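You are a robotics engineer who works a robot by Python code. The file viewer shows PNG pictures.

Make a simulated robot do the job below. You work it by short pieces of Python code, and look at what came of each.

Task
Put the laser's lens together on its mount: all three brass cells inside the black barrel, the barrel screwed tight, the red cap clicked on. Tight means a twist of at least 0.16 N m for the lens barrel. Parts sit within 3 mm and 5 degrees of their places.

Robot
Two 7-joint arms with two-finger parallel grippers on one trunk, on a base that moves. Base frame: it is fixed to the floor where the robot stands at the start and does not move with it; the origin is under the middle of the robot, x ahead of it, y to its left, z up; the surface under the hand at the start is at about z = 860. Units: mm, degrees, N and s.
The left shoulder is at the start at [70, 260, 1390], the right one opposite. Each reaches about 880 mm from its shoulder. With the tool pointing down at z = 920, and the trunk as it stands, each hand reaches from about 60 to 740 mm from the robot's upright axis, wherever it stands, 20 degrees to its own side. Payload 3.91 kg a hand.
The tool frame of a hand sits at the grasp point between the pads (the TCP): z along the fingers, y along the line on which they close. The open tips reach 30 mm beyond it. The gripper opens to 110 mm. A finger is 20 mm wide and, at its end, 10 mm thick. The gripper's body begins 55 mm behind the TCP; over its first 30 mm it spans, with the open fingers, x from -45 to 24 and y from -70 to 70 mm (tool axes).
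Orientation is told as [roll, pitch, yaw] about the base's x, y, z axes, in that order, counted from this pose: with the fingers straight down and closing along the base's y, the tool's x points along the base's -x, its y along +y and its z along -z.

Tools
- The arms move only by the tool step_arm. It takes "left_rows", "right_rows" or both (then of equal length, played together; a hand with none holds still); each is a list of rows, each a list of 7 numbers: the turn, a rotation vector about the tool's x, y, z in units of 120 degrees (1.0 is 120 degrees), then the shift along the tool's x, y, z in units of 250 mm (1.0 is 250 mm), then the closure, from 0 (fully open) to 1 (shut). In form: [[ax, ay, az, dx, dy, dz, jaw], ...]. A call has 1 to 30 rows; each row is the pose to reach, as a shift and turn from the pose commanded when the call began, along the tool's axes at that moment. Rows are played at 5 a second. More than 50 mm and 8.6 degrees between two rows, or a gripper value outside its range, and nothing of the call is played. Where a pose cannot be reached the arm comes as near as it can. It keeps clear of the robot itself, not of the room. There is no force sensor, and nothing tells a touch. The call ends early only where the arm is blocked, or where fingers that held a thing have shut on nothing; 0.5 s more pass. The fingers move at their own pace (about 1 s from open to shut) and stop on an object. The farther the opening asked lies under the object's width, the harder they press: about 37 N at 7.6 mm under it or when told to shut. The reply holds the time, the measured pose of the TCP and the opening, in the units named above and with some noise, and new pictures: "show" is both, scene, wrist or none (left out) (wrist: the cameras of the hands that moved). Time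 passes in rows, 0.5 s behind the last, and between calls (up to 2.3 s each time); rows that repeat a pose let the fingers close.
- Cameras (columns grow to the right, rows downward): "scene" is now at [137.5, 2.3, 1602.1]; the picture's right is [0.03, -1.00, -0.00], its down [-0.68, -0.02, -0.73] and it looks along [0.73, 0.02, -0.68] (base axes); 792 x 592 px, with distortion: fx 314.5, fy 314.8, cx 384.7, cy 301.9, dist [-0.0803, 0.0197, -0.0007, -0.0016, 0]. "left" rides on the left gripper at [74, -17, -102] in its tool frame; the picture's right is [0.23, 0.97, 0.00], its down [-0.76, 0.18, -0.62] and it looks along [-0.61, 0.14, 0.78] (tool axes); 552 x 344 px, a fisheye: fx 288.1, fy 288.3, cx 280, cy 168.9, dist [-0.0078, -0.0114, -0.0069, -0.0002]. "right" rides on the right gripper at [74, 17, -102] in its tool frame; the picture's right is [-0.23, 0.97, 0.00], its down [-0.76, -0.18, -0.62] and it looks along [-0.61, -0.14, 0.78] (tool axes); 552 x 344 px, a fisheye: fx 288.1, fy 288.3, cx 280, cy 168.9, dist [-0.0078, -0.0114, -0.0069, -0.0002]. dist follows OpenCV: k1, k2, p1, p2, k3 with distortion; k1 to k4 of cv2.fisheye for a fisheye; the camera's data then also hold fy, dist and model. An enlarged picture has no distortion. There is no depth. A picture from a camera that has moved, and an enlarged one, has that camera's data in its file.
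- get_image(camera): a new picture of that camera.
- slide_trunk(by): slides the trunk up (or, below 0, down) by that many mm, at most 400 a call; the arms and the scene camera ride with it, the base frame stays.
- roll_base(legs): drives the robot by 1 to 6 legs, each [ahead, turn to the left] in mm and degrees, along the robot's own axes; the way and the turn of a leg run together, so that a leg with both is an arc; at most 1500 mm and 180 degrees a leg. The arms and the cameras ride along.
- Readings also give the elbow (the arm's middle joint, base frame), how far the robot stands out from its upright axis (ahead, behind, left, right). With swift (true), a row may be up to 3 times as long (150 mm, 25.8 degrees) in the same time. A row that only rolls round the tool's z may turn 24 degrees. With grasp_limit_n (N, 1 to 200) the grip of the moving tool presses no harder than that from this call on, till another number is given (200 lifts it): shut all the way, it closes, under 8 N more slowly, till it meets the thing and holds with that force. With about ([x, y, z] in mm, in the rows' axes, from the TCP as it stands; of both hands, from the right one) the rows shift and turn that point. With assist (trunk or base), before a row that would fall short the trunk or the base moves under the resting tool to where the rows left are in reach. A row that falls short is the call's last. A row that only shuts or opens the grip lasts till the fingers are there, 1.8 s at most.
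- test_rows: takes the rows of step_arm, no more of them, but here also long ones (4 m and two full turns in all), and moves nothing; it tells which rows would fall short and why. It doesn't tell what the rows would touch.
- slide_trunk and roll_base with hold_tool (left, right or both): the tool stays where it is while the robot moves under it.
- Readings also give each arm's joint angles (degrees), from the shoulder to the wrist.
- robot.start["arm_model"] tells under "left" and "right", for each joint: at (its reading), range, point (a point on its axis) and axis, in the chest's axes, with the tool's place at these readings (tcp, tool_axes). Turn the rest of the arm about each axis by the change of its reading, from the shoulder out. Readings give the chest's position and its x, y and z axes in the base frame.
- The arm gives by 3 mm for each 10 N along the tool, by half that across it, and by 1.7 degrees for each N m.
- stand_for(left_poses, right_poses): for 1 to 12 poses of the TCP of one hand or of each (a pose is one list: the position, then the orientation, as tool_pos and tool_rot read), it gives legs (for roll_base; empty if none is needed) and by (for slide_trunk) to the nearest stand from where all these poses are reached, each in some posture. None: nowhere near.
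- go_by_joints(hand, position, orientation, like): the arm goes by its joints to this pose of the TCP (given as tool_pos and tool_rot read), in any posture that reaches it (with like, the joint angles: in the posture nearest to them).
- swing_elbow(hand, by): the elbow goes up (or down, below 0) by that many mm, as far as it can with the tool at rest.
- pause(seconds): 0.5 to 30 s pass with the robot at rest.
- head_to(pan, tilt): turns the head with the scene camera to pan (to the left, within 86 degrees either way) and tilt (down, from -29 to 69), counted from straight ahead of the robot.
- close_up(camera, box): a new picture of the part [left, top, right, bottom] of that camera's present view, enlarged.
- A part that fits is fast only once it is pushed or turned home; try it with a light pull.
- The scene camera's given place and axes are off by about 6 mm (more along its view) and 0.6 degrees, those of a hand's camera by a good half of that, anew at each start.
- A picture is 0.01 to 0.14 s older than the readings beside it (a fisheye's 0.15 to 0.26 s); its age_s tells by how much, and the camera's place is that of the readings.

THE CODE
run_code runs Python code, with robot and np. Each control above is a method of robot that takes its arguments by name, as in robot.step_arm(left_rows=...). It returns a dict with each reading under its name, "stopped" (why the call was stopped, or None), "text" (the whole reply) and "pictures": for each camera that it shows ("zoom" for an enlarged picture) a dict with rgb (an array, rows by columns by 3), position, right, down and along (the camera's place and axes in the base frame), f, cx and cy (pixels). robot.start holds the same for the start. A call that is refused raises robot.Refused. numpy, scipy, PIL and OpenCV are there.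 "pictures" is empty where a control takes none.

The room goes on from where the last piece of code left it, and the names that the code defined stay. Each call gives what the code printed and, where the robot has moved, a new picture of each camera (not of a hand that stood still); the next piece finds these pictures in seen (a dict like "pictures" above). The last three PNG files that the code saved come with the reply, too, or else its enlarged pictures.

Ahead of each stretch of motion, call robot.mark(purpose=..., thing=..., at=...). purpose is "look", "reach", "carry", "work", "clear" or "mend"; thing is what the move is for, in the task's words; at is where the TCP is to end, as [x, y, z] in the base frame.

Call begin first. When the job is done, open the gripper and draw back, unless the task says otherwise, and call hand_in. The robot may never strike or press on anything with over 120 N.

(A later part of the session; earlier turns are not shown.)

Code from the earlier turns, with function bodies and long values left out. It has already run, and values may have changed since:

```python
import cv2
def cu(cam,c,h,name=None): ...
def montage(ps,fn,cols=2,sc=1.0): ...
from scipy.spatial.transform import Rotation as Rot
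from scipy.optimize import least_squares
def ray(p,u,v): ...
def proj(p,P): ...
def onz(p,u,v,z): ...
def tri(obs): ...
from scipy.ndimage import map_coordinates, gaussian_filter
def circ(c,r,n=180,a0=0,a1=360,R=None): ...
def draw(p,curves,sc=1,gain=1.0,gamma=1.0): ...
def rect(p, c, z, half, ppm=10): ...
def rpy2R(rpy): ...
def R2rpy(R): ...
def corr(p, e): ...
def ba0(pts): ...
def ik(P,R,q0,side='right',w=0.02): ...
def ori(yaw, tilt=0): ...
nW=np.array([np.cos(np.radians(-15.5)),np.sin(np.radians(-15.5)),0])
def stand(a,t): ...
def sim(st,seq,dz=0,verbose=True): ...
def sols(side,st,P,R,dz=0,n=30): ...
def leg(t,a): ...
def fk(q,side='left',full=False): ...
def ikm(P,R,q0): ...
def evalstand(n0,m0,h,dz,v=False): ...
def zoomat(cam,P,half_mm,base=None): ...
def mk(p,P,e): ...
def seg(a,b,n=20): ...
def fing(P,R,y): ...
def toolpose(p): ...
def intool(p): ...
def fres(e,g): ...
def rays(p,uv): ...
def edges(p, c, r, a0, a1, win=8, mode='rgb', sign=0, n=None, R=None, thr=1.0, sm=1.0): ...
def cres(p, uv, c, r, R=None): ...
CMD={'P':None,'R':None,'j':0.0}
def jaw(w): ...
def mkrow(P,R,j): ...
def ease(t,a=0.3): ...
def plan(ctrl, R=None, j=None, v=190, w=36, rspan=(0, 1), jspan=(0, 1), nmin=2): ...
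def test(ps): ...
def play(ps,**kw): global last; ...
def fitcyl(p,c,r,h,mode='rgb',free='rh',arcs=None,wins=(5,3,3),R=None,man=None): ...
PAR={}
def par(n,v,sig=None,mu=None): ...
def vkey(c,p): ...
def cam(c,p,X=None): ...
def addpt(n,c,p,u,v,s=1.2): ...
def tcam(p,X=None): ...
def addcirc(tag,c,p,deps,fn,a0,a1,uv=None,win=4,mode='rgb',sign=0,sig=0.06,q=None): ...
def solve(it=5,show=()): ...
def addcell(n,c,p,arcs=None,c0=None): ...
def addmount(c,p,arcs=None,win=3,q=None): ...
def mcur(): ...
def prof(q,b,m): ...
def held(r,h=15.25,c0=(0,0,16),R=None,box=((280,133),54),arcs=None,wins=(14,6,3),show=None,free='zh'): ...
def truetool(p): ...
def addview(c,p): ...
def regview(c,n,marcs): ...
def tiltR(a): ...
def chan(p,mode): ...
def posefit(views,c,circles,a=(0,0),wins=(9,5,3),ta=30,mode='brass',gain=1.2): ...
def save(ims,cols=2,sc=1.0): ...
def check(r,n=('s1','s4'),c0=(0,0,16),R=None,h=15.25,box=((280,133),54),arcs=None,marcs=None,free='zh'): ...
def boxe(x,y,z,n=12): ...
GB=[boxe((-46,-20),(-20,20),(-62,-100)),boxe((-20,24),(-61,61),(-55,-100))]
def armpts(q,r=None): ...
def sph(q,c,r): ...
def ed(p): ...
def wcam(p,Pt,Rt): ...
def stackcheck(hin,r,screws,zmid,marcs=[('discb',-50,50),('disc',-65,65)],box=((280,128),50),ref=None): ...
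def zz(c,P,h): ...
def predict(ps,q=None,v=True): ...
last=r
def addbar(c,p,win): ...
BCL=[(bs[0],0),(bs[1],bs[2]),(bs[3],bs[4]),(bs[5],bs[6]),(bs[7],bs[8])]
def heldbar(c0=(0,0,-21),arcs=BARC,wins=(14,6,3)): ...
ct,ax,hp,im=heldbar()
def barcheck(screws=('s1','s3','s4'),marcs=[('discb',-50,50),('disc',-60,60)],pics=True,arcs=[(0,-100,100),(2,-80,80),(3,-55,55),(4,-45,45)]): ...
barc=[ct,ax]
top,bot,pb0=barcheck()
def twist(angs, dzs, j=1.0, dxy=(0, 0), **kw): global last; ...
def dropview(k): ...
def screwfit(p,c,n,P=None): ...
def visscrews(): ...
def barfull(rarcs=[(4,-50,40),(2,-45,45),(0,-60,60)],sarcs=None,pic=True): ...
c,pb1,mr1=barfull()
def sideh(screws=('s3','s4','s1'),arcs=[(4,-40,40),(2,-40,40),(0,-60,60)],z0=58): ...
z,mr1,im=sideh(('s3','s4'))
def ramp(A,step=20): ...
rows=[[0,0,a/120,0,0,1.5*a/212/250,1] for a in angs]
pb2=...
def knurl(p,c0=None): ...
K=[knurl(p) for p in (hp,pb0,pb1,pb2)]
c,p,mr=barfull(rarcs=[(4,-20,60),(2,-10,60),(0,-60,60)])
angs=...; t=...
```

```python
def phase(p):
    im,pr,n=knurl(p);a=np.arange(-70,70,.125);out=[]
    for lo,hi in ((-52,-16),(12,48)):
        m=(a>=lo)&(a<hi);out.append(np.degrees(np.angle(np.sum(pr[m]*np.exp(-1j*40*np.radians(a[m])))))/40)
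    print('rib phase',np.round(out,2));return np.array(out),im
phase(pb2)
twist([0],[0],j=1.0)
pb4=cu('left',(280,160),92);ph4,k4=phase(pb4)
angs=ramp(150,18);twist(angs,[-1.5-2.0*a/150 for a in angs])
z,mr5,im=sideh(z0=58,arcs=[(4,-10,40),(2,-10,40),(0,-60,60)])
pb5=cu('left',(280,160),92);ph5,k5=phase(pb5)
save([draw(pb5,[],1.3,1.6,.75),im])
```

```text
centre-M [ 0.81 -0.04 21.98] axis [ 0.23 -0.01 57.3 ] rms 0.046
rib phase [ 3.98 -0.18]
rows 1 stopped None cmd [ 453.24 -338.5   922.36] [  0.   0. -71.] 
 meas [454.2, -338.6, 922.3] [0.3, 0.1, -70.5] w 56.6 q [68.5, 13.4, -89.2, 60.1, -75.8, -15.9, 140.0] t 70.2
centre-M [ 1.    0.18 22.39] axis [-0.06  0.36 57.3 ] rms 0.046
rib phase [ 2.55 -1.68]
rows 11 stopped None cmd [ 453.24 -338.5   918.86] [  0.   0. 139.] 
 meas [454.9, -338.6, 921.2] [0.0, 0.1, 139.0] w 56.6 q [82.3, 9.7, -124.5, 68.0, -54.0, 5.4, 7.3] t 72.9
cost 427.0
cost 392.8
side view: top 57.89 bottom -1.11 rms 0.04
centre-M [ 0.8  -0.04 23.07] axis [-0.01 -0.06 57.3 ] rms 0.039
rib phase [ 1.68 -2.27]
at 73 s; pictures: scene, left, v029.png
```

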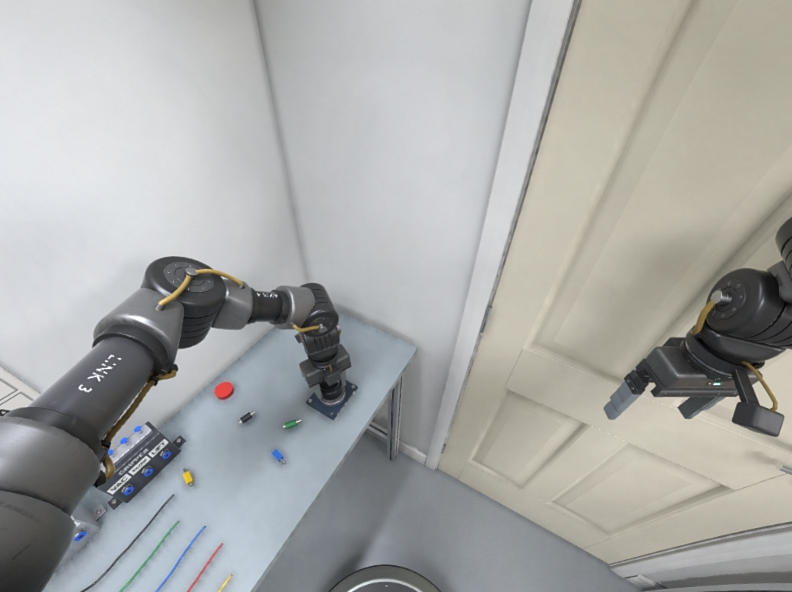

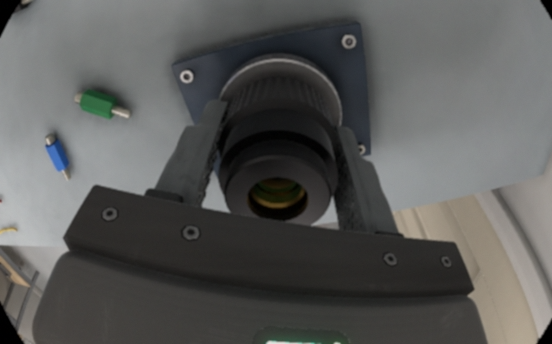

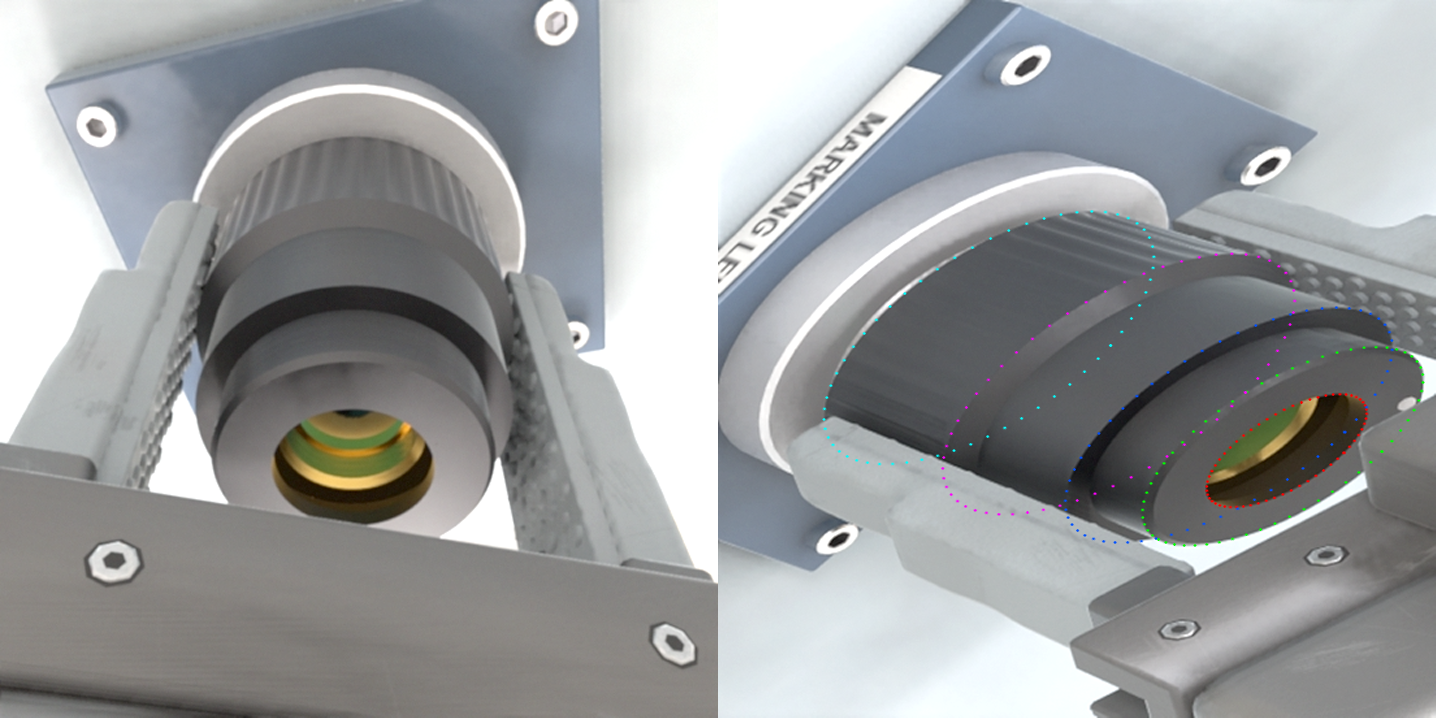

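```python
angs=ramp(176,18);twist(angs,[0.0]*len(angs))
z,mr6,im=sideh(z0=57,arcs=[(4,-10,40),(2,-10,40),(0,-60,60)])
pb6=cu('left',(280,160),92);ph6,k6=phase(pb6)
save([draw(pb6,[],1.3,1.6,.75),im]);save([k4,k5,k6],1)
```

```text
rows 13 stopped None cmd [ 453.24 -338.5   918.86] [  0.   0. -37.] 
 meas [454.1, -339.7, 920.9] [0.0, 0.1, -37.1] w 56.6 q [86.8, 6.3, -137.2, 70.4, -43.4, 11.3, -161.0] t 75.9
cost 434.5
cost 393.5
side view: top 57.40 bottom -1.60 rms 0.04
centre-M [ 1.11  0.03 22.67] axis [ 0.23  0.07 57.3 ] rms 0.048
rib phase [ 2.   -2.24]
at 76 s; pictures: scene, left, v030.png, v031.png
```

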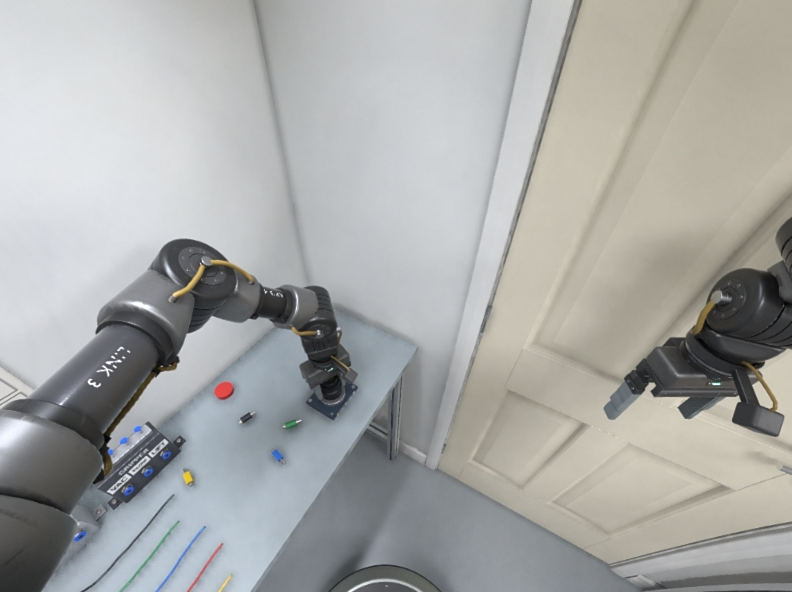

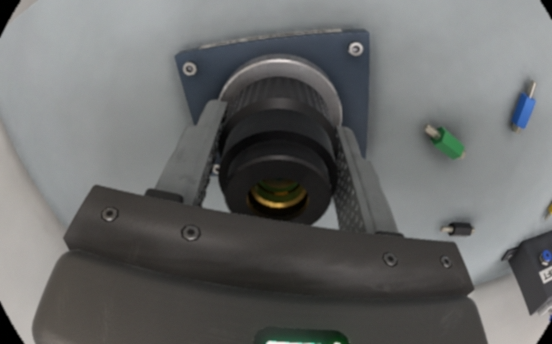

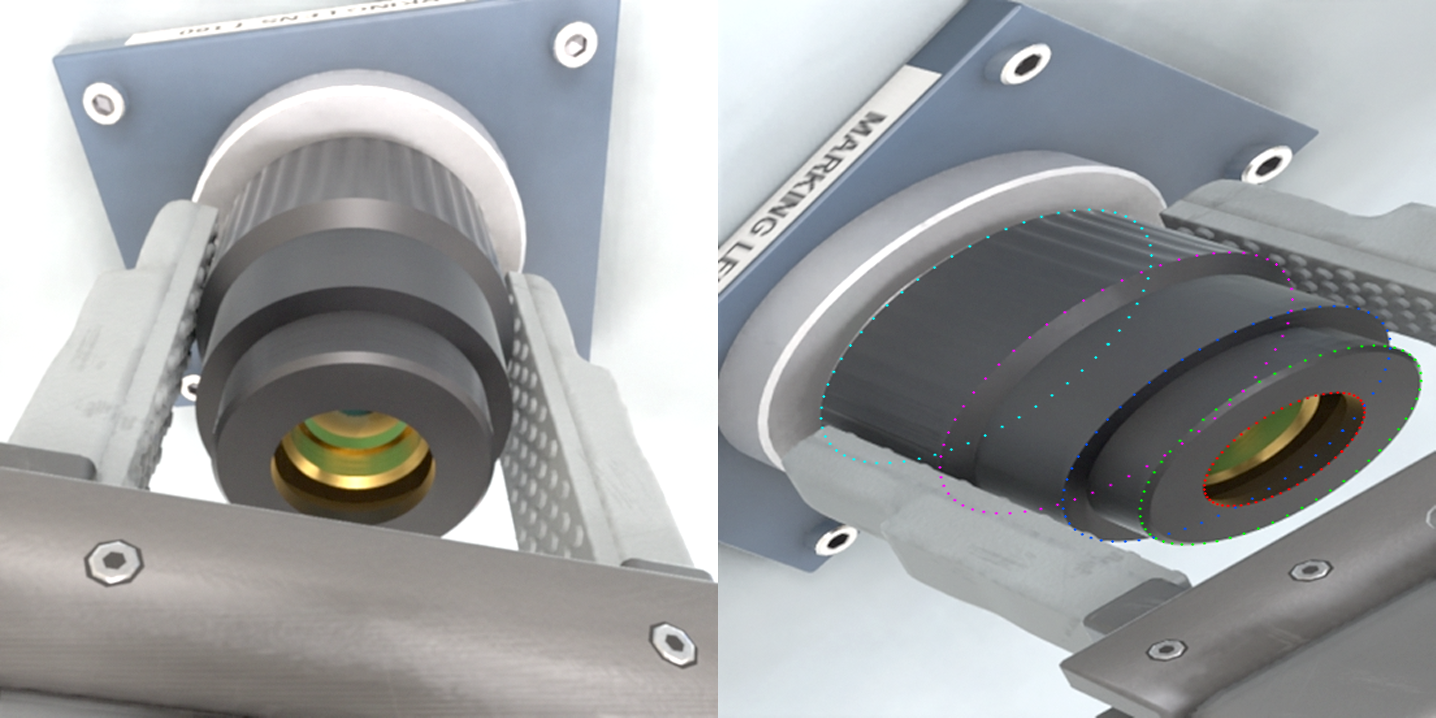

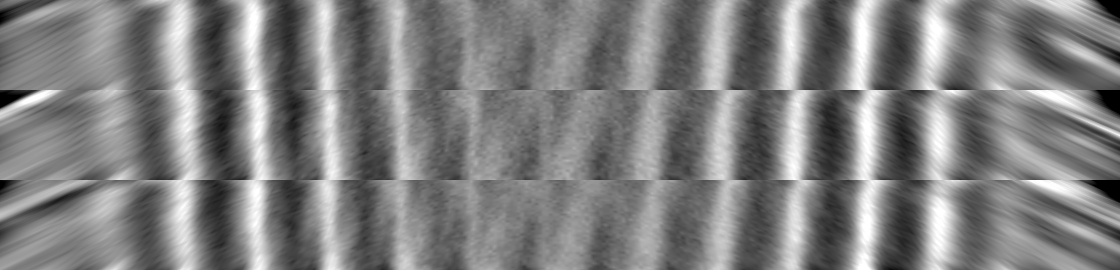

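```python
LOG=[(658,z)]
def rewind(A=345,lift=2.0):
    twist([0,0],[lift,lift],j=[1.0,jaw(70)])
    assert last['left_grip_width']>66
    angs=ramp(-A,22);t=robot.test_rows(left_rows=[[0,0,a/120,0,0,0,jaw(70)] for a in angs])['text']
    assert 'short' not in t,t
    twist(angs+[angs[-1]],[0]*(len(angs)+1),j=[jaw(70)]*len(angs)+[1.0])
    assert 54<last['left_grip_width']<58
    return phase(cu('left',(280,160),92))
def stroke(A,press=2.0,step=20):
    angs=ramp(A,step);t=robot.test_rows(left_rows=[[0,0,a/120,0,0,0,1] for a in angs])['text']
    assert 'short' not in t,t
    twist(angs,[-press-1.25*a/360 for a in angs])
    z,mr,im=sideh(z0=LOG[-1][1]-1.25*A/360,arcs=[(4,-10,40),(2,-10,40),(0,-60,60)]);LOG.append((LOG[-1][0]+A,z))
    p=cu('left',(280,160),92);ph,k=phase(p);save([draw(p,[],1.3,1.6,.75),im],2,.8);print(LOG)
    return ph,k
ph7,k7=rewind()
ph8,k8=stroke(345)
```

```text
rows 2 stopped None cmd [ 453.24 -338.5   920.86] [  0.   0. -37.] 
 meas [455.1, -339.8, 922.1] [0.0, 0.0, -36.8] w 69.4 q [87.0, 6.5, -137.0, 70.6, -43.5, 11.3, -160.6] t 76.8
rows 21 stopped None cmd [ 453.24 -338.5   920.86] [  0.   0. -52.] 
 meas [454.8, -339.9, 921.8] [0.2, 0.0, -51.7] w 56.7 q [66.6, 13.3, -84.6, 58.7, -77.7, -19.2, 156.6] t 82.5
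centre-M [ 0.85  0.2  22.22] axis [ 0.16  0.49 57.3 ] rms 0.044
rib phase [-3.14  1.62]
rows 22 stopped None cmd [ 453.24 -338.5   917.66] [  0.   0. -37.] 
 meas [454.3, -339.0, 919.9] [0.0, -0.2, -36.8] w 56.7 q [86.3, 6.5, -135.9, 70.1, -44.6, 10.6, -161.4] t 87.2
cost 413.7
cost 394.1
side view: top 55.75 bottom -3.25 rms 0.10
centre-M [ 1.02  0.09 22.59] axis [ 0.46  0.14 57.3 ] rms 0.048
rib phase [-3.53  1.13]
[(658, np.float64(57.39522605166417)), (1003, np.float64(55.753453767154916))]
at 87 s; pictures: scene, v032.png
```

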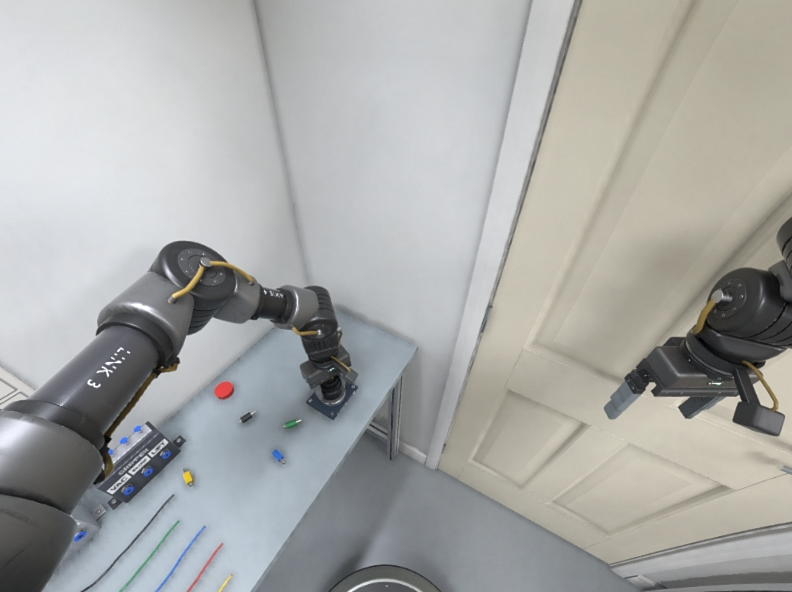

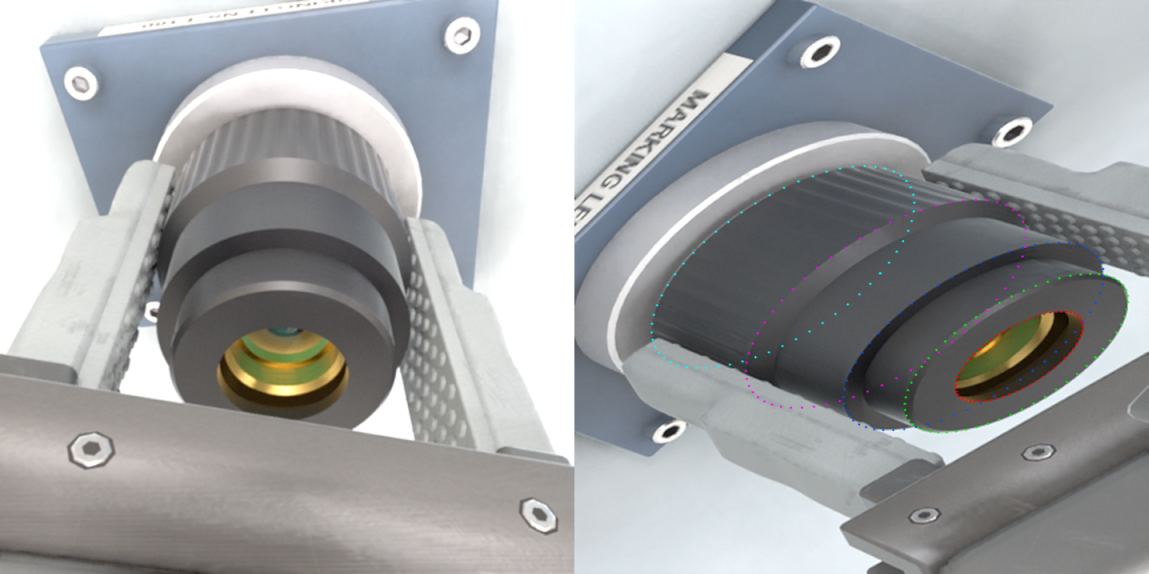

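```python
ph9,k9=rewind()
ph10,k10=stroke(345,press=2.2)
```

```text
rows 2 stopped None cmd [ 453.24 -338.5   919.66] [  0.   0. -37.] 
 meas [453.6, -340.6, 920.5] [0.0, -0.1, -36.8] w 69.4 q [86.5, 6.6, -135.8, 70.3, -44.7, 10.6, -161.2] t 88.3
rows 21 stopped None cmd [ 453.24 -338.5   919.66] [  0.   0. -52.] 
 meas [452.2, -338.4, 919.6] [0.4, 0.1, -51.8] w 56.6 q [66.6, 13.1, -85.1, 58.4, -77.4, -19.0, 156.4] t 94.1
centre-M [ 1.18  0.23 22.  ] axis [ 0.09  0.58 57.3 ] rms 0.043
rib phase [ 0.18 -4.16]
rows 22 stopped None cmd [ 453.24 -338.5   916.26] [  0.   0. -37.] 
 meas [454.0, -339.0, 917.6] [-0.1, -0.1, -36.9] w 56.6 q [86.0, 6.7, -135.8, 69.9, -44.4, 10.5, -161.6] t 98.8
cost 428.7
cost 395.1
side view: top 54.44 bottom -4.56 rms 0.07
centre-M [ 1.08 -0.02 23.15] axis [ 0.25 -0.01 57.3 ] rms 0.047
rib phase [-0.19  4.35]
[(658, np.float64(57.39522605166417)), (1003, np.float64(55.753453767154916)), (1348, np.float64(54.437793570187424))]
at 99 s; pictures: scene, v033.png
```

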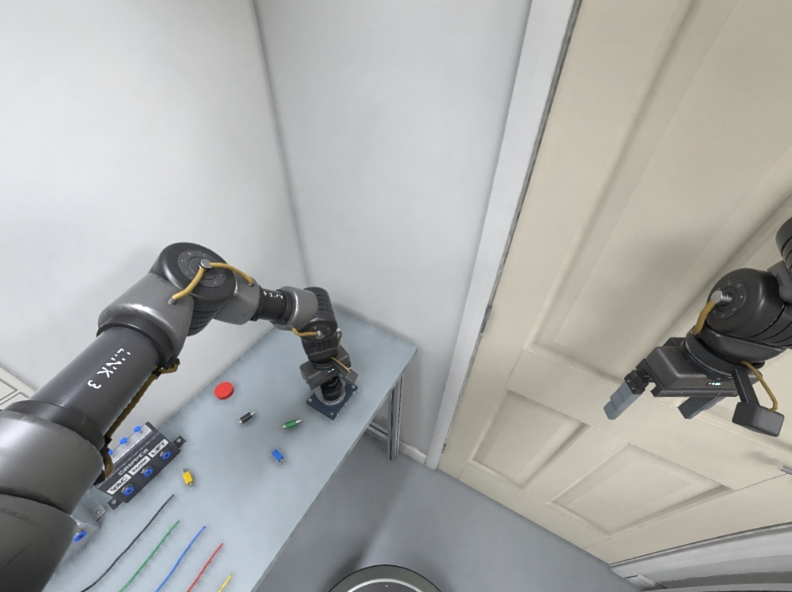

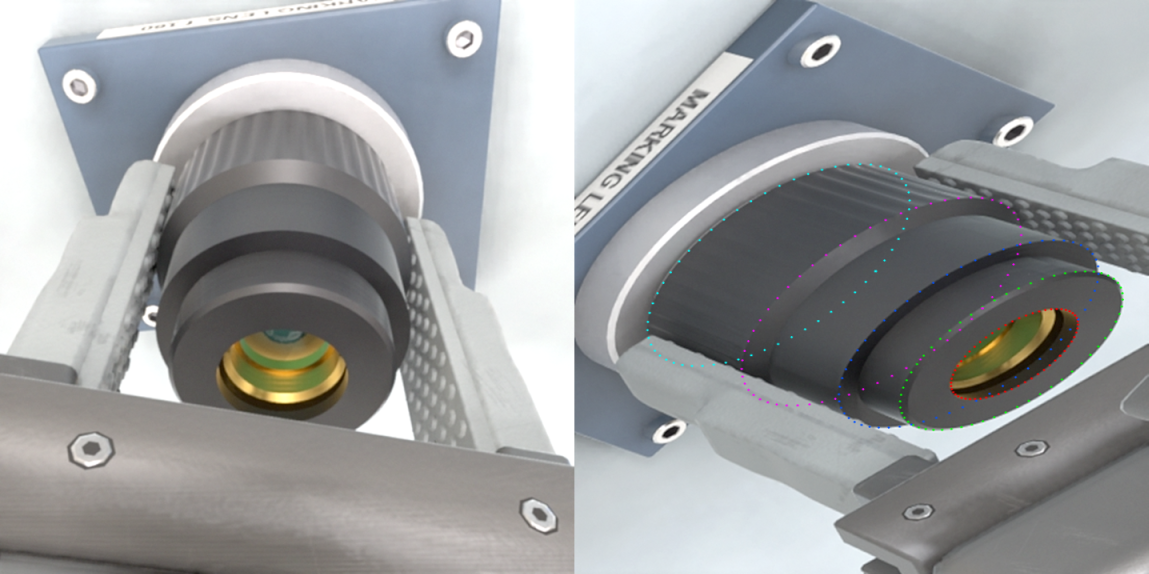

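```python
def dph(a,b): return float(np.mean((a-b+4.5)%9-4.5)) if abs(np.diff((a-b+4.5)%9-4.5)[0])<4 else 4.5
ph11,k11=rewind()
ph12,k12=stroke(175.5,press=1.8);print('slip',dph(ph12,ph11))
if abs(dph(ph12,ph11)+.5)<0.8:
    ph13,k13=stroke(166.5,press=0.1);print('slip',dph(ph13,ph12))
```

```text
rows 2 stopped None cmd [ 453.24 -338.5   918.26] [  0.   0. -37.] 
 meas [454.2, -340.2, 919.4] [-0.1, -0.1, -36.7] w 69.7 q [86.2, 6.7, -135.7, 70.1, -44.6, 10.5, -161.5] t 99.6
rows 21 stopped None cmd [ 453.24 -338.5   918.26] [  0.   0. -52.] 
 meas [454.6, -340.3, 918.3] [0.1, 0.2, -51.5] w 56.5 q [66.2, 13.1, -84.2, 57.8, -77.5, -19.5, 155.7] t 105.1
centre-M [ 0.15  0.18 21.54] axis [-0.03  0.28 57.3 ] rms 0.038
rib phase [ 2.98 -1.49]
rows 11 stopped None cmd [ 453.24 -338.5   915.85] [  0.    0.  132.5] 
 meas [453.5, -338.4, 915.9] [-0.1, 0.0, 133.0] w 56.6 q [81.7, 9.5, -124.5, 67.1, -53.7, 5.4, 1.0] t 107.9
cost 422.1
cost 395.9
side view: top 54.10 bottom -4.90 rms 0.06
centre-M [ 0.67 -0.   24.92] axis [-0.2  -0.02 57.3 ] rms 0.022
rib phase [-0.19 -4.13]
[(658, np.float64(57.39522605166417)), (1003, np.float64(55.753453767154916)), (1348, np.float64(54.437793570187424)), (1523.5, np.float64(54.10330347518169))]
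slip -2.910415358620447
at 108 s; pictures: scene, left, v034.png
```

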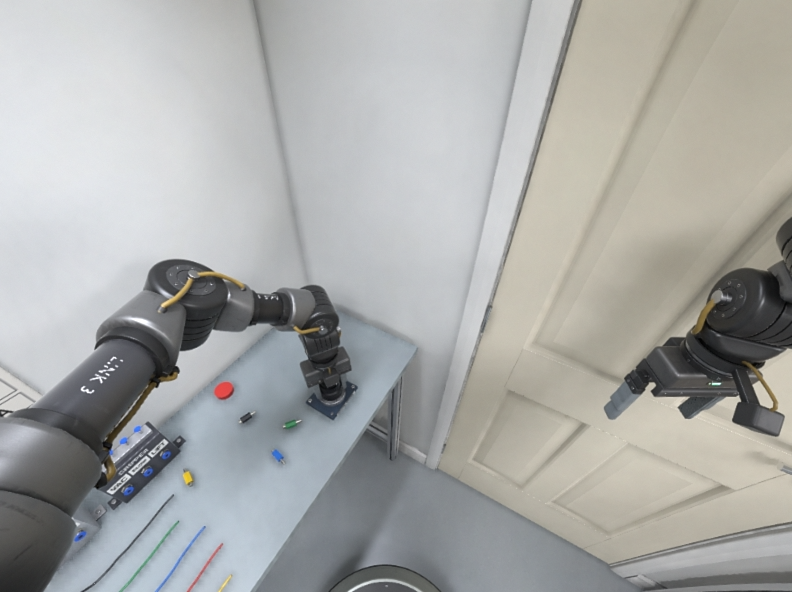

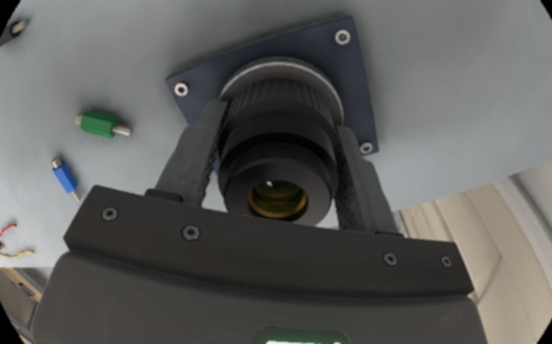

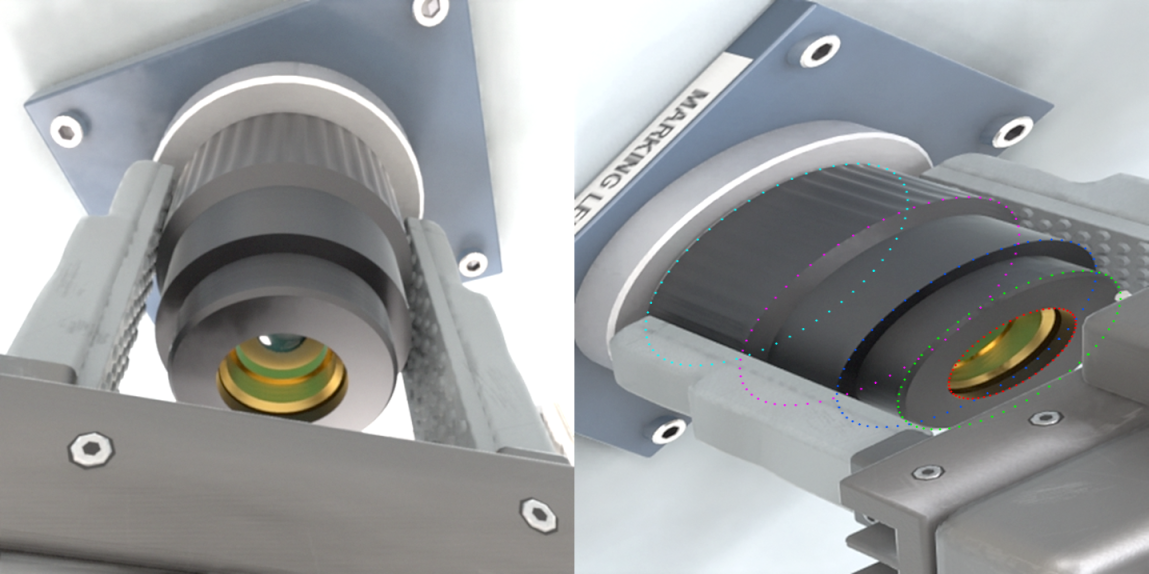

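```python
def worldribs(c,p,lo,hi):
    q=cam(c,p);v=q['position']-PAR['M'];az=round(np.degrees(np.arctan2(v[1],v[0]))/9)*9;a=np.arange(lo,hi,.125);rows=[]
    for dz in np.linspace(19,-2,60):
        t=np.radians(az+a);uv=proj(q,PAR['M']+np.stack([28.3*np.cos(t),28.3*np.sin(t),0*t+dz],1));rows.append(map_coordinates(p['rgb'].astype(float).mean(2),[uv[:,1],uv[:,0]],order=1))
    S_=np.log(np.array(rows)+3);S_=S_-gaussian_filter(S_,(0,40));pr=S_.mean(0)
    print('world rib phase %.2f'%(np.degrees(np.angle(np.sum(pr*np.hanning(len(a))*np.exp(-1j*40*np.radians(a)))))/40))
    return np.repeat(np.clip(128+S_*700,0,255).astype(np.uint8)[...,None],3,2)
wa=worldribs('r',zz('r',PAR['M']+[0,0,10],36),-78,-36)
twist([4,13,20,22.5],[0.5]*4)
z,mr,im=sideh(z0=54,arcs=[(4,-30,10),(2,-30,10),(0,-60,60)])
wb=worldribs('r',zz('r',PAR['M']+[0,0,10],36),-78,-36)
p=cu('left',(280,160),92);ph13,k13=phase(p);print('slip',dph(ph13,ph12))
save([k12,k13,wa,wb],1)
```

```text
world rib phase -2.52
rows 4 stopped None cmd [ 453.24 -338.5   916.35] [  0.   0. 110.] 
 meas [454.1, -339.6, 914.8] [0.0, -0.2, 110.7] w 56.5 q [82.8, 8.8, -127.2, 67.5, -51.7, 7.2, -19.9] t 109.4
cost 410.9
cost 396.9
side view: top 54.05 bottom -4.95 rms 0.09
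world rib phase -2.53
centre-M [ 1.73 -0.   23.78] axis [ 0.48 -0.05 57.3 ] rms 0.054
rib phase [-4.45  0.11]
slip 4.5
at 109 s; pictures: scene, left, v035.png
```

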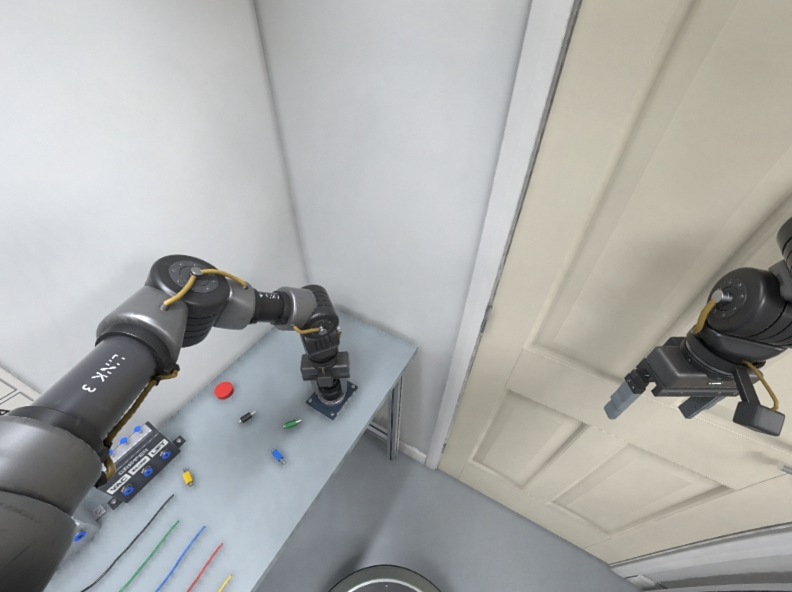

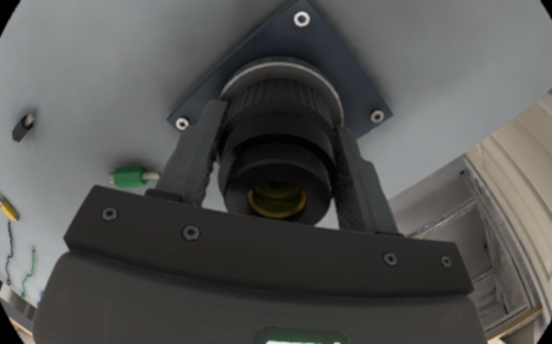

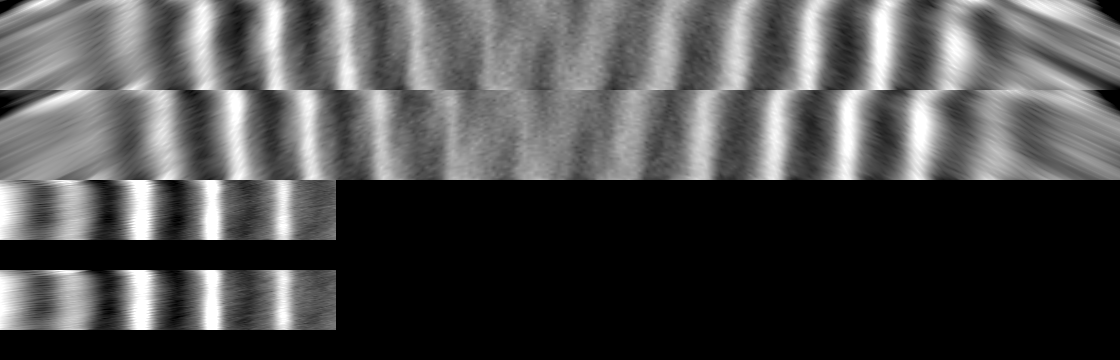

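```python
cs=zz('s',PAR['cap']-[0,0,5],45);c,r,h,rms,_=fitcyl(cam('s',cs),PAR['cap'],24.5,12.8,'red',free='',wins=(20,8,4));print(c,PAR['cap'],rms)
A_=np.array(last['chest axes']).T;ch=np.array(last['chest position'])
for yaw,tl in [(10,12),(5,12),(15,14),(0,10)]:
    Rg=ori(yaw,tl);T=PAR['cap']-[0,0,4.3]-Rg@[0,0,25.6]
    for j3 in (-110,-135):
        def res(x):
            p,r=fk(x,'left');return np.r_[p-A_.T@(T-ch),np.degrees(Rot.from_matrix(r@(A_.T@Rg).T).as_rotvec())*3,x[2]-j3]
        s=least_squares(res,[80,30,j3,60,-45,-5,-150.]);J=armpts(s.x)
        print(yaw,tl,T,s.x.round(0),'boxes',np.round([((g@Rg.T+T)@nW).max() for g in GB]),'arm',(J[3:]@nW+[85,70,58,50]).round(),'corner',round((T+Rg@[10,0,30])[2]-(PAR['cap'][2]-12.5),1))
```

```text
[ 743.29 -266.24  871.35] [ 742.94 -265.89  871.35] 0.027876103387023433
10 12 [ 737.7  -266.82  892.09] [  72.   35. -110.   56.  -61.   -7. -159.] boxes [820. 816.] arm [772. 812. 805. 807.] corner 1.8
10 12 [ 737.7  -266.82  892.09] [  81.   30. -135.   61.  -49.    5. -145.] boxes [820. 816.] arm [767. 796. 805. 807.] corner 1.8
5 12 [ 737.64 -266.36  892.09] [  72.   35. -110.   58.  -60.   -8. -163.] boxes [819. 811.] arm [776. 811. 803. 806.] corner 1.8
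5 12 [ 737.64 -266.36  892.09] [  81.   31. -135.   62.  -48.    3. -150.] boxes [819. 811.] arm [770. 796. 803. 806.] corner 1.8
15 14 [ 736.96 -267.5   891.89] [  72.   33. -110.   54.  -63.   -8. -154.] boxes [817. 818.] arm [766. 807. 800. 804.] corner 1.5
15 14 [ 736.96 -267.5   891.89] [  80.   29. -135.   59.  -51.    5. -140.] boxes [817. 818.] arm [760. 790. 800. 804.] corner 1.5
0 10 [ 738.5  -265.89  892.26] [  73.   37. -110.   59.  -59.   -7. -169.] boxes [821. 809.] arm [780. 817. 809. 810.] corner 2.1
0 10 [ 738.5  -265.89  892.26] [  81.   32. -135.   63.  -46.    4. -155.] boxes [821. 809.] arm [775. 802. 809. 810.] corner 2.1
at 109 s; pictures: 517_zoom.png
```

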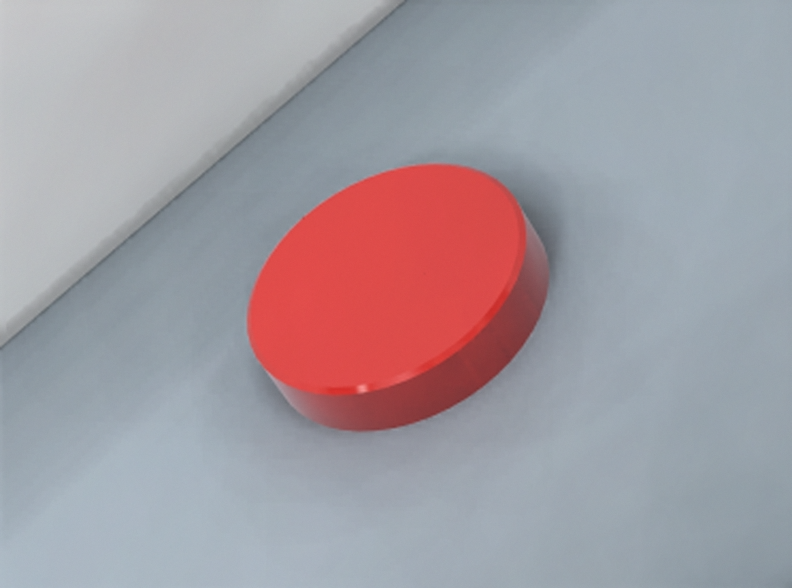

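```python
robot.mark(purpose='clear',thing='black barrel',at=[454,-339,990])
G=CMD['P'].copy();R=CMD['R']
play([(G,R,jaw(76))])
RK=ori(10,9);GK=PAR['cap']-[0,0,4.3]-RK@[0,0,25.6];pre=GK-RK[:,2]*26
ps=plan([G+[0,0,95],G+[0,0,105],G+[30,8,115],pre-RK[:,2]*75-nW*25,pre],RK,jaw(70),v=175,rspan=(.15,.85))
for p in ps[:7]: print(p[0]-G)
print('box n max',max(((g@R_.T+P_)@nW).max() for g in GB+[boxe((60,100),(-40,5),(-90,-130))] for P_,R_,_ in ps));predict(ps)
t=test(ps);print(t)
if 'short' not in t and last['left_grip_width']>70:
    robot.mark(purpose='reach',thing='red cap',at=[float(a) for a in GK]);play(ps)
    print((armpts(last['left_joint angles'])[3:]@nW+[85,70,58,50]).round())
```

```text
rows 1 stopped None cmd [ 453.24 -338.5   916.35] [  0.   0. 110.] 
 meas [453.9, -339.9, 914.7] [0.0, -0.1, 110.2] w 76.0 q [82.9, 8.8, -127.4, 67.4, -51.6, 7.3, -20.3] elbow [554.4, -178.4, 1320.7] chest [161.9, 178.9, 1388.0] t 110.4
[0.   0.   1.44]
[0.   0.   5.76]
[ 0.01  0.   12.96]
[ 0.05  0.01 23.04]
[ 0.25  0.07 36.  ]
[ 1.02  0.29 51.82]
[ 4.09  1.18 70.14]
box n max 820.5591494146502
q [  88.   30. -147.   67.  -40.   11. -138.] err 0.0 elbow [ 681. -110. 1353.] n 685 max 686
every row is in reach
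rows 27 stopped None cmd [ 735.   -267.29  918.01] [ 0. -9. 10.] 
 meas [735.3, -267.0, 918.2] [0.0, -9.0, 10.0] w 69.7 q [82.7, 34.2, -129.2, 64.0, -52.5, 4.1, -148.1] elbow [701.0, -89.8, 1327.8] chest [164.0, 179.7, 1389.2] t 116.2
[782. 808. 813. 812.]
at 116 s; pictures: scene, left
```

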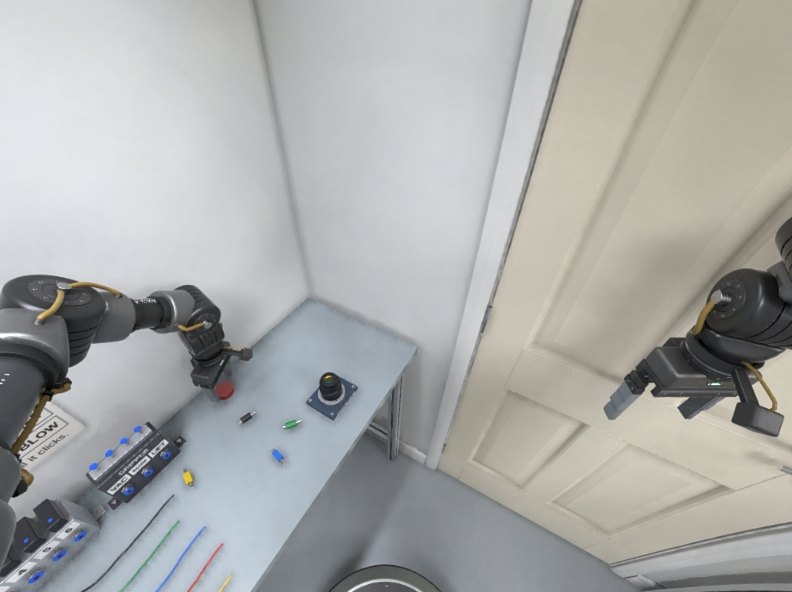

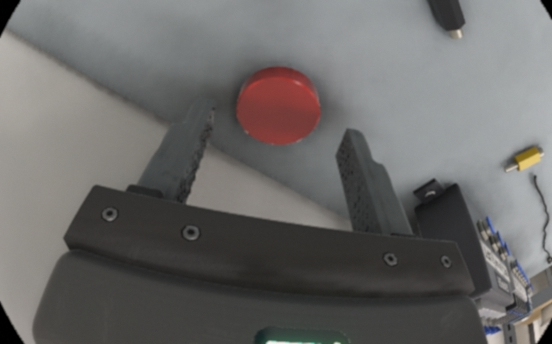

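```python
k_l=zoomat('left',PAR['cap']-[0,0,5],31,cam('l',seen['left']));addcell('cap','l',k_l)
regview('r',('s1','s3','s4'),[('discb',-35,35),('disc',-45,45)]);regview('s',('s1','s3','s4'),[('discb',-35,35),('disc',-45,45)])
solve(3,show=['cap','capr','M','el'])
q=cam('l',k_l);c,r,h,rms,_=fitcyl(q,PAR['cap'],24.5,12.8,free='zh');Pt,Rt=truetool(k_l);dK=Rt.T@(c-[0,0,4.3]-Pt);print(c,h,rms,Pt,R2rpy(Rt),'in tool',dK)
mr=zz('r',PAR['M']+[0,0,25],44);ms=zz('s',PAR['M']+[0,0,28],42)
cT,R_,ims=posefit([(cam('r',mr),[(4,-60,60),(2,-80,80),(0,-60,60)]),(cam('s',ms),[(4,-60,60),(2,-90,90),(0,-70,70)])],PAR['M']+[0,0,54],BCL,wins=(5,3,3),mode='log',gain=1.7)
save(ims+[draw(q,[circ(c,24.5,60),circ(c-[0,0,h],24.5,60)],1.3)],3,.85)
```

```text
cost 741.7
reject s s3 off [ 0.26 -0.38  0.  ] area 14.0
cost 415.4
cost 408.1
cap [ 743.05 -265.89  871.5 ] +- [0.41 0.38 0.65]
capr [24.5  12.78] +- [0.07 0.21]
M [ 455.27 -338.81  886.67] +- [0.25 0.31 0.61]
el [ 0.73 -0.88 -1.61  0.46 -0.06 -0.22  0.07] +- [0.16 0.3  0.55 0.06 0.05 0.04 0.16]
[ 742.94 -265.92  871.64] 12.681572601365712 0.03705969715642382 [ 735.7  -266.33  918.74] [ 0.03 -8.88  9.99] in tool [ 0.82 -0.87 51.89]
centre-M [ 0.   -0.02 54.06] axis [ 0.01 -0.06 57.3 ] rms 0.057
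at 116 s; pictures: v036.png
```

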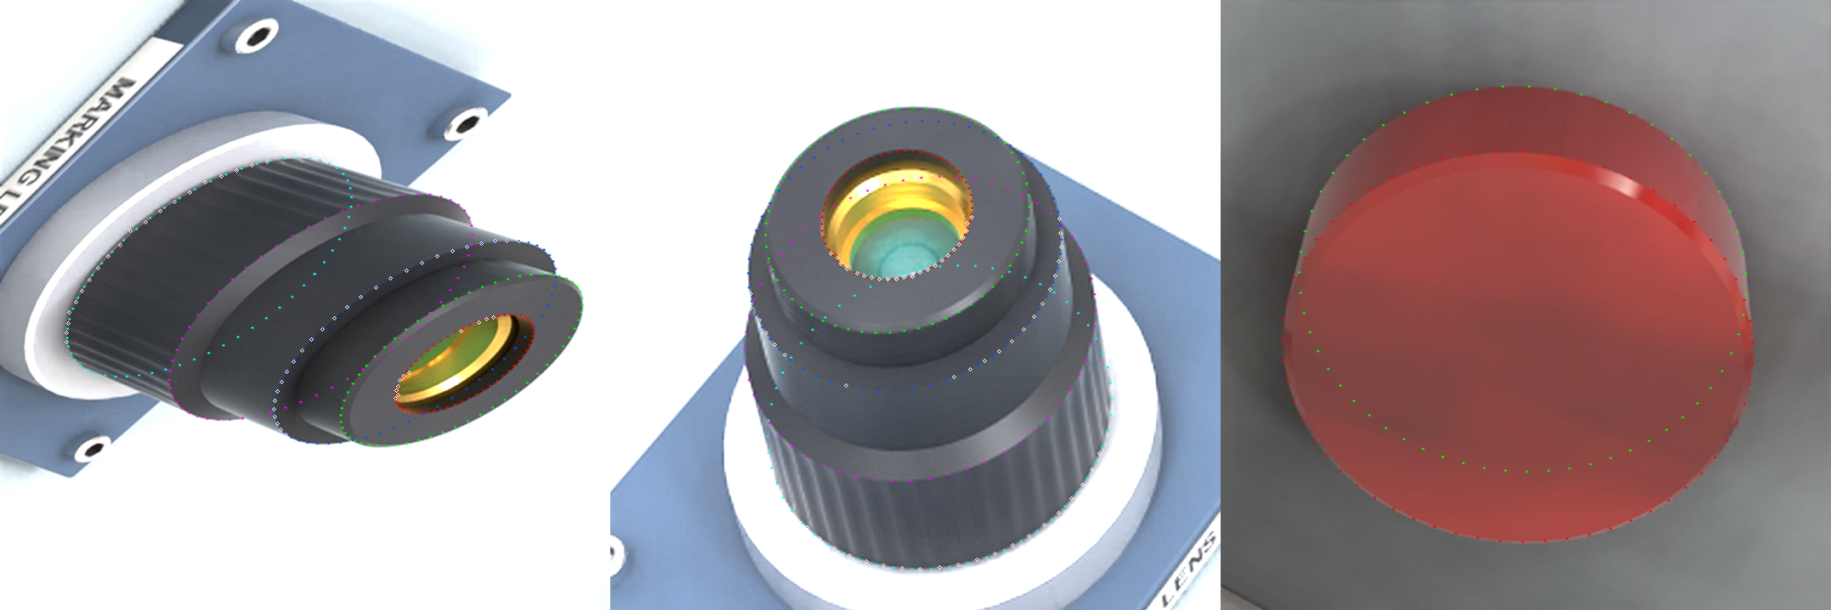

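```python
G=CMD['P']+Rt@[0.6,-0.87,25.5];R=CMD['R']
play(plan([G],j=jaw(59),v=60)+[(G,R,1.0)],grasp_limit_n=32)
RinK=ori(0,8.9).T
hK,hp,him=held(24.5,12.75,RinK@[0,0,4.3]+[0,0,25.6],RinK,box=((280,128),58),wins=(20,8,3),free='z')
print('corner above rim',(RinK.T@(np.array([10,0,30])-hK))[2]+12.75);save([him],1)
if 45<last['left_grip_width']<51 and 18<hK[2]<24.5:
    Rg=ori(15,9);T=PAR['M']+[0,0,54.06+7+12.75]-Rg@hK
    ps=plan([G+[-12,0,110],T+[25,5,45],T],Rg,v=175,rspan=(.1,.9));t=test(ps);print(t,T)
    for p in ps[-6:]: print(p[0]-T)
    if 'short' not in t:
        robot.mark(purpose='carry',thing='red cap',at=[float(a) for a in T-[0,0,18]]);play(ps)
```

```text
rows 4 stopped None cmd [ 738.44 -267.56  892.73] [ 0. -9. 10.] 
 meas [738.3, -267.8, 893.7] [0.1, -9.0, 10.0] w 48.1 q [79.3, 32.4, -129.7, 59.0, -50.2, 5.5, -149.4] elbow [687.9, -92.8, 1308.7] chest [164.1, 179.8, 1389.2] t 118.3
held [-0.46 -0.09 21.32] r 24.50 h 12.75 rms 0.037
corner above rim 2.5583615665723336
every row is in reach [ 451.58 -339.7   981.47]
[98.45 24.99 20.71]
[66.56 16.71 21.36]
[35.96  8.83 18.19]
[14.1   3.31 11.57]
[2.75 0.59 3.76]
[0. 0. 0.]
rows 14 stopped None cmd [ 451.58 -339.7   981.47] [ 0. -9. 15.] 
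 meas [451.9, -339.6, 981.4] [0.0, -9.1, 15.0] w 48.1 q [86.1, 6.9, -117.8, 69.2, -70.4, 2.2, -115.0] elbow [542.1, -190.0, 1350.2] chest [163.7, 179.7, 1389.2] t 121.6
at 122 s; pictures: scene, left, v037.png
```

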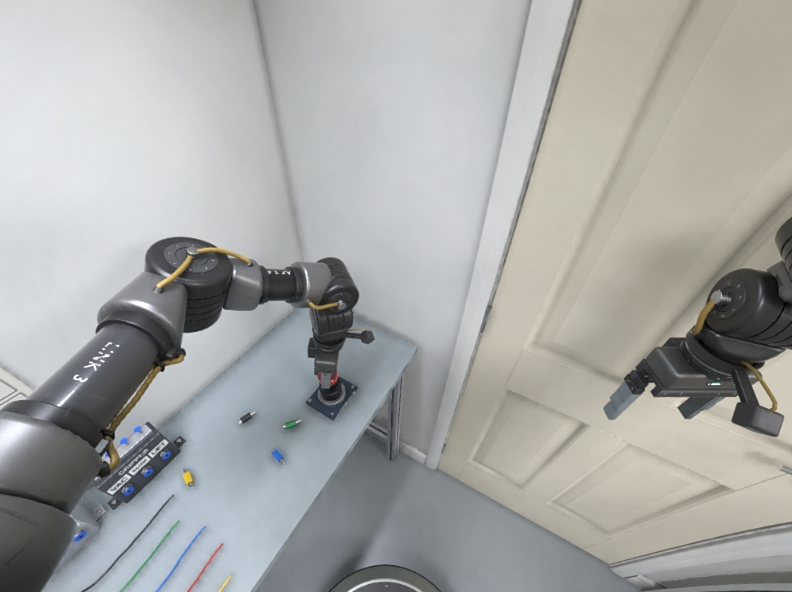

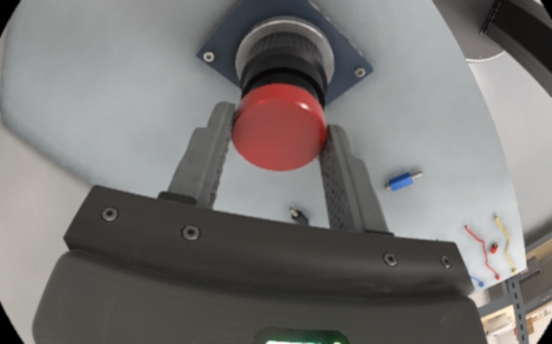

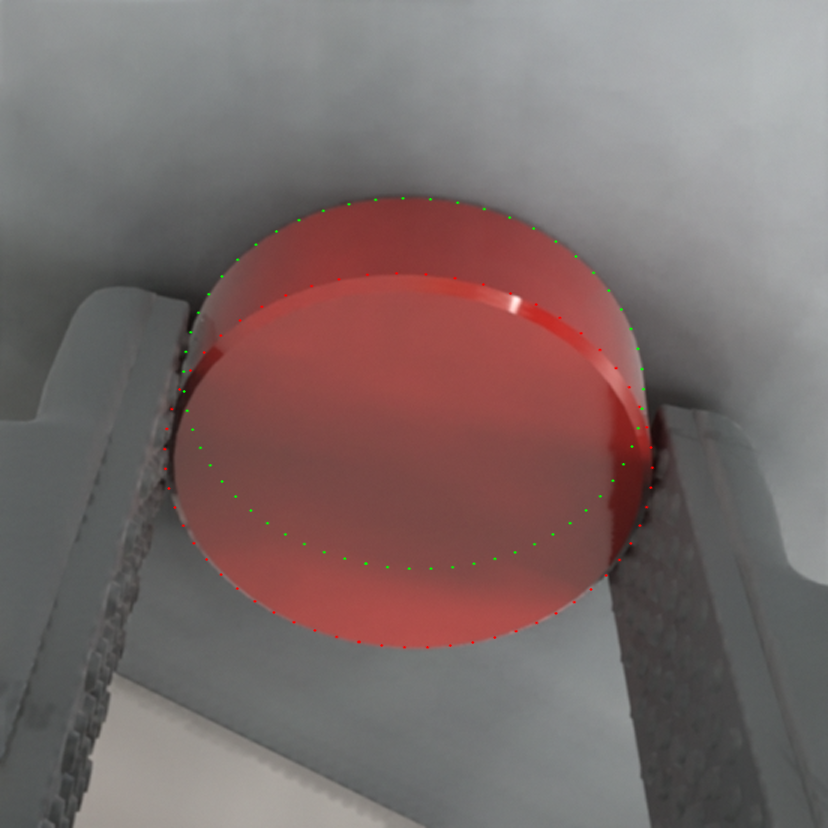

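```python
KC=[(24.5,0),(24.5,-12.75)]
def capcheck(rarcs=[(1,-40,60)],pic=True):
    regview('l',visscrews(),[('discb',-45,45),('disc',-60,60)]);regview('r',('s1','s3','s4'),[('discb',-35,35),('disc',-45,45)]);solve(2)
    p=cu('left',(280,128),58);Pt,Rt=truetool(p);c0=Pt+Rt@hK;print('TCP',Pt,R2rpy(Rt),'by grip',c0-PAR['M'])
    mr=zz('r',PAR['M']+[0,0,42],36)
    c,R_,ims=posefit([(cam('l',p),[(0,122,238),(1,-55,55)]),(cam('r',mr),rarcs)],c0,KC,wins=(14,6,3),mode='red',gain=1.5,ta=3)
    print('rim - barrel top %.2f'%(c[2]-12.75-PAR['M'][2]-54.06),'in tool',Rt.T@(c-Pt))
    if pic: save(ims+[cv2.resize(np.stack([ed(hp),ed(p),ed(p)],2),None,fx=1.3,fy=1.3)],3,.85)
    return c-PAR['M'],c0-PAR['M'],Pt
c,c0,Pt=capcheck()
```

```text
cost 484.9
cost 433.4
cost 415.8
TCP [ 452.26 -340.6   981.58] [-0.02 -8.99 14.88] by grip [ 0.61 -0.93 73.87]
centre-M [ 0.85 -0.76 73.15] axis [-1.06 -0.49 57.29] rms 0.034
rim - barrel top 6.34 in tool [-0.62  0.01 22.08]
at 122 s; pictures: v038.png
```

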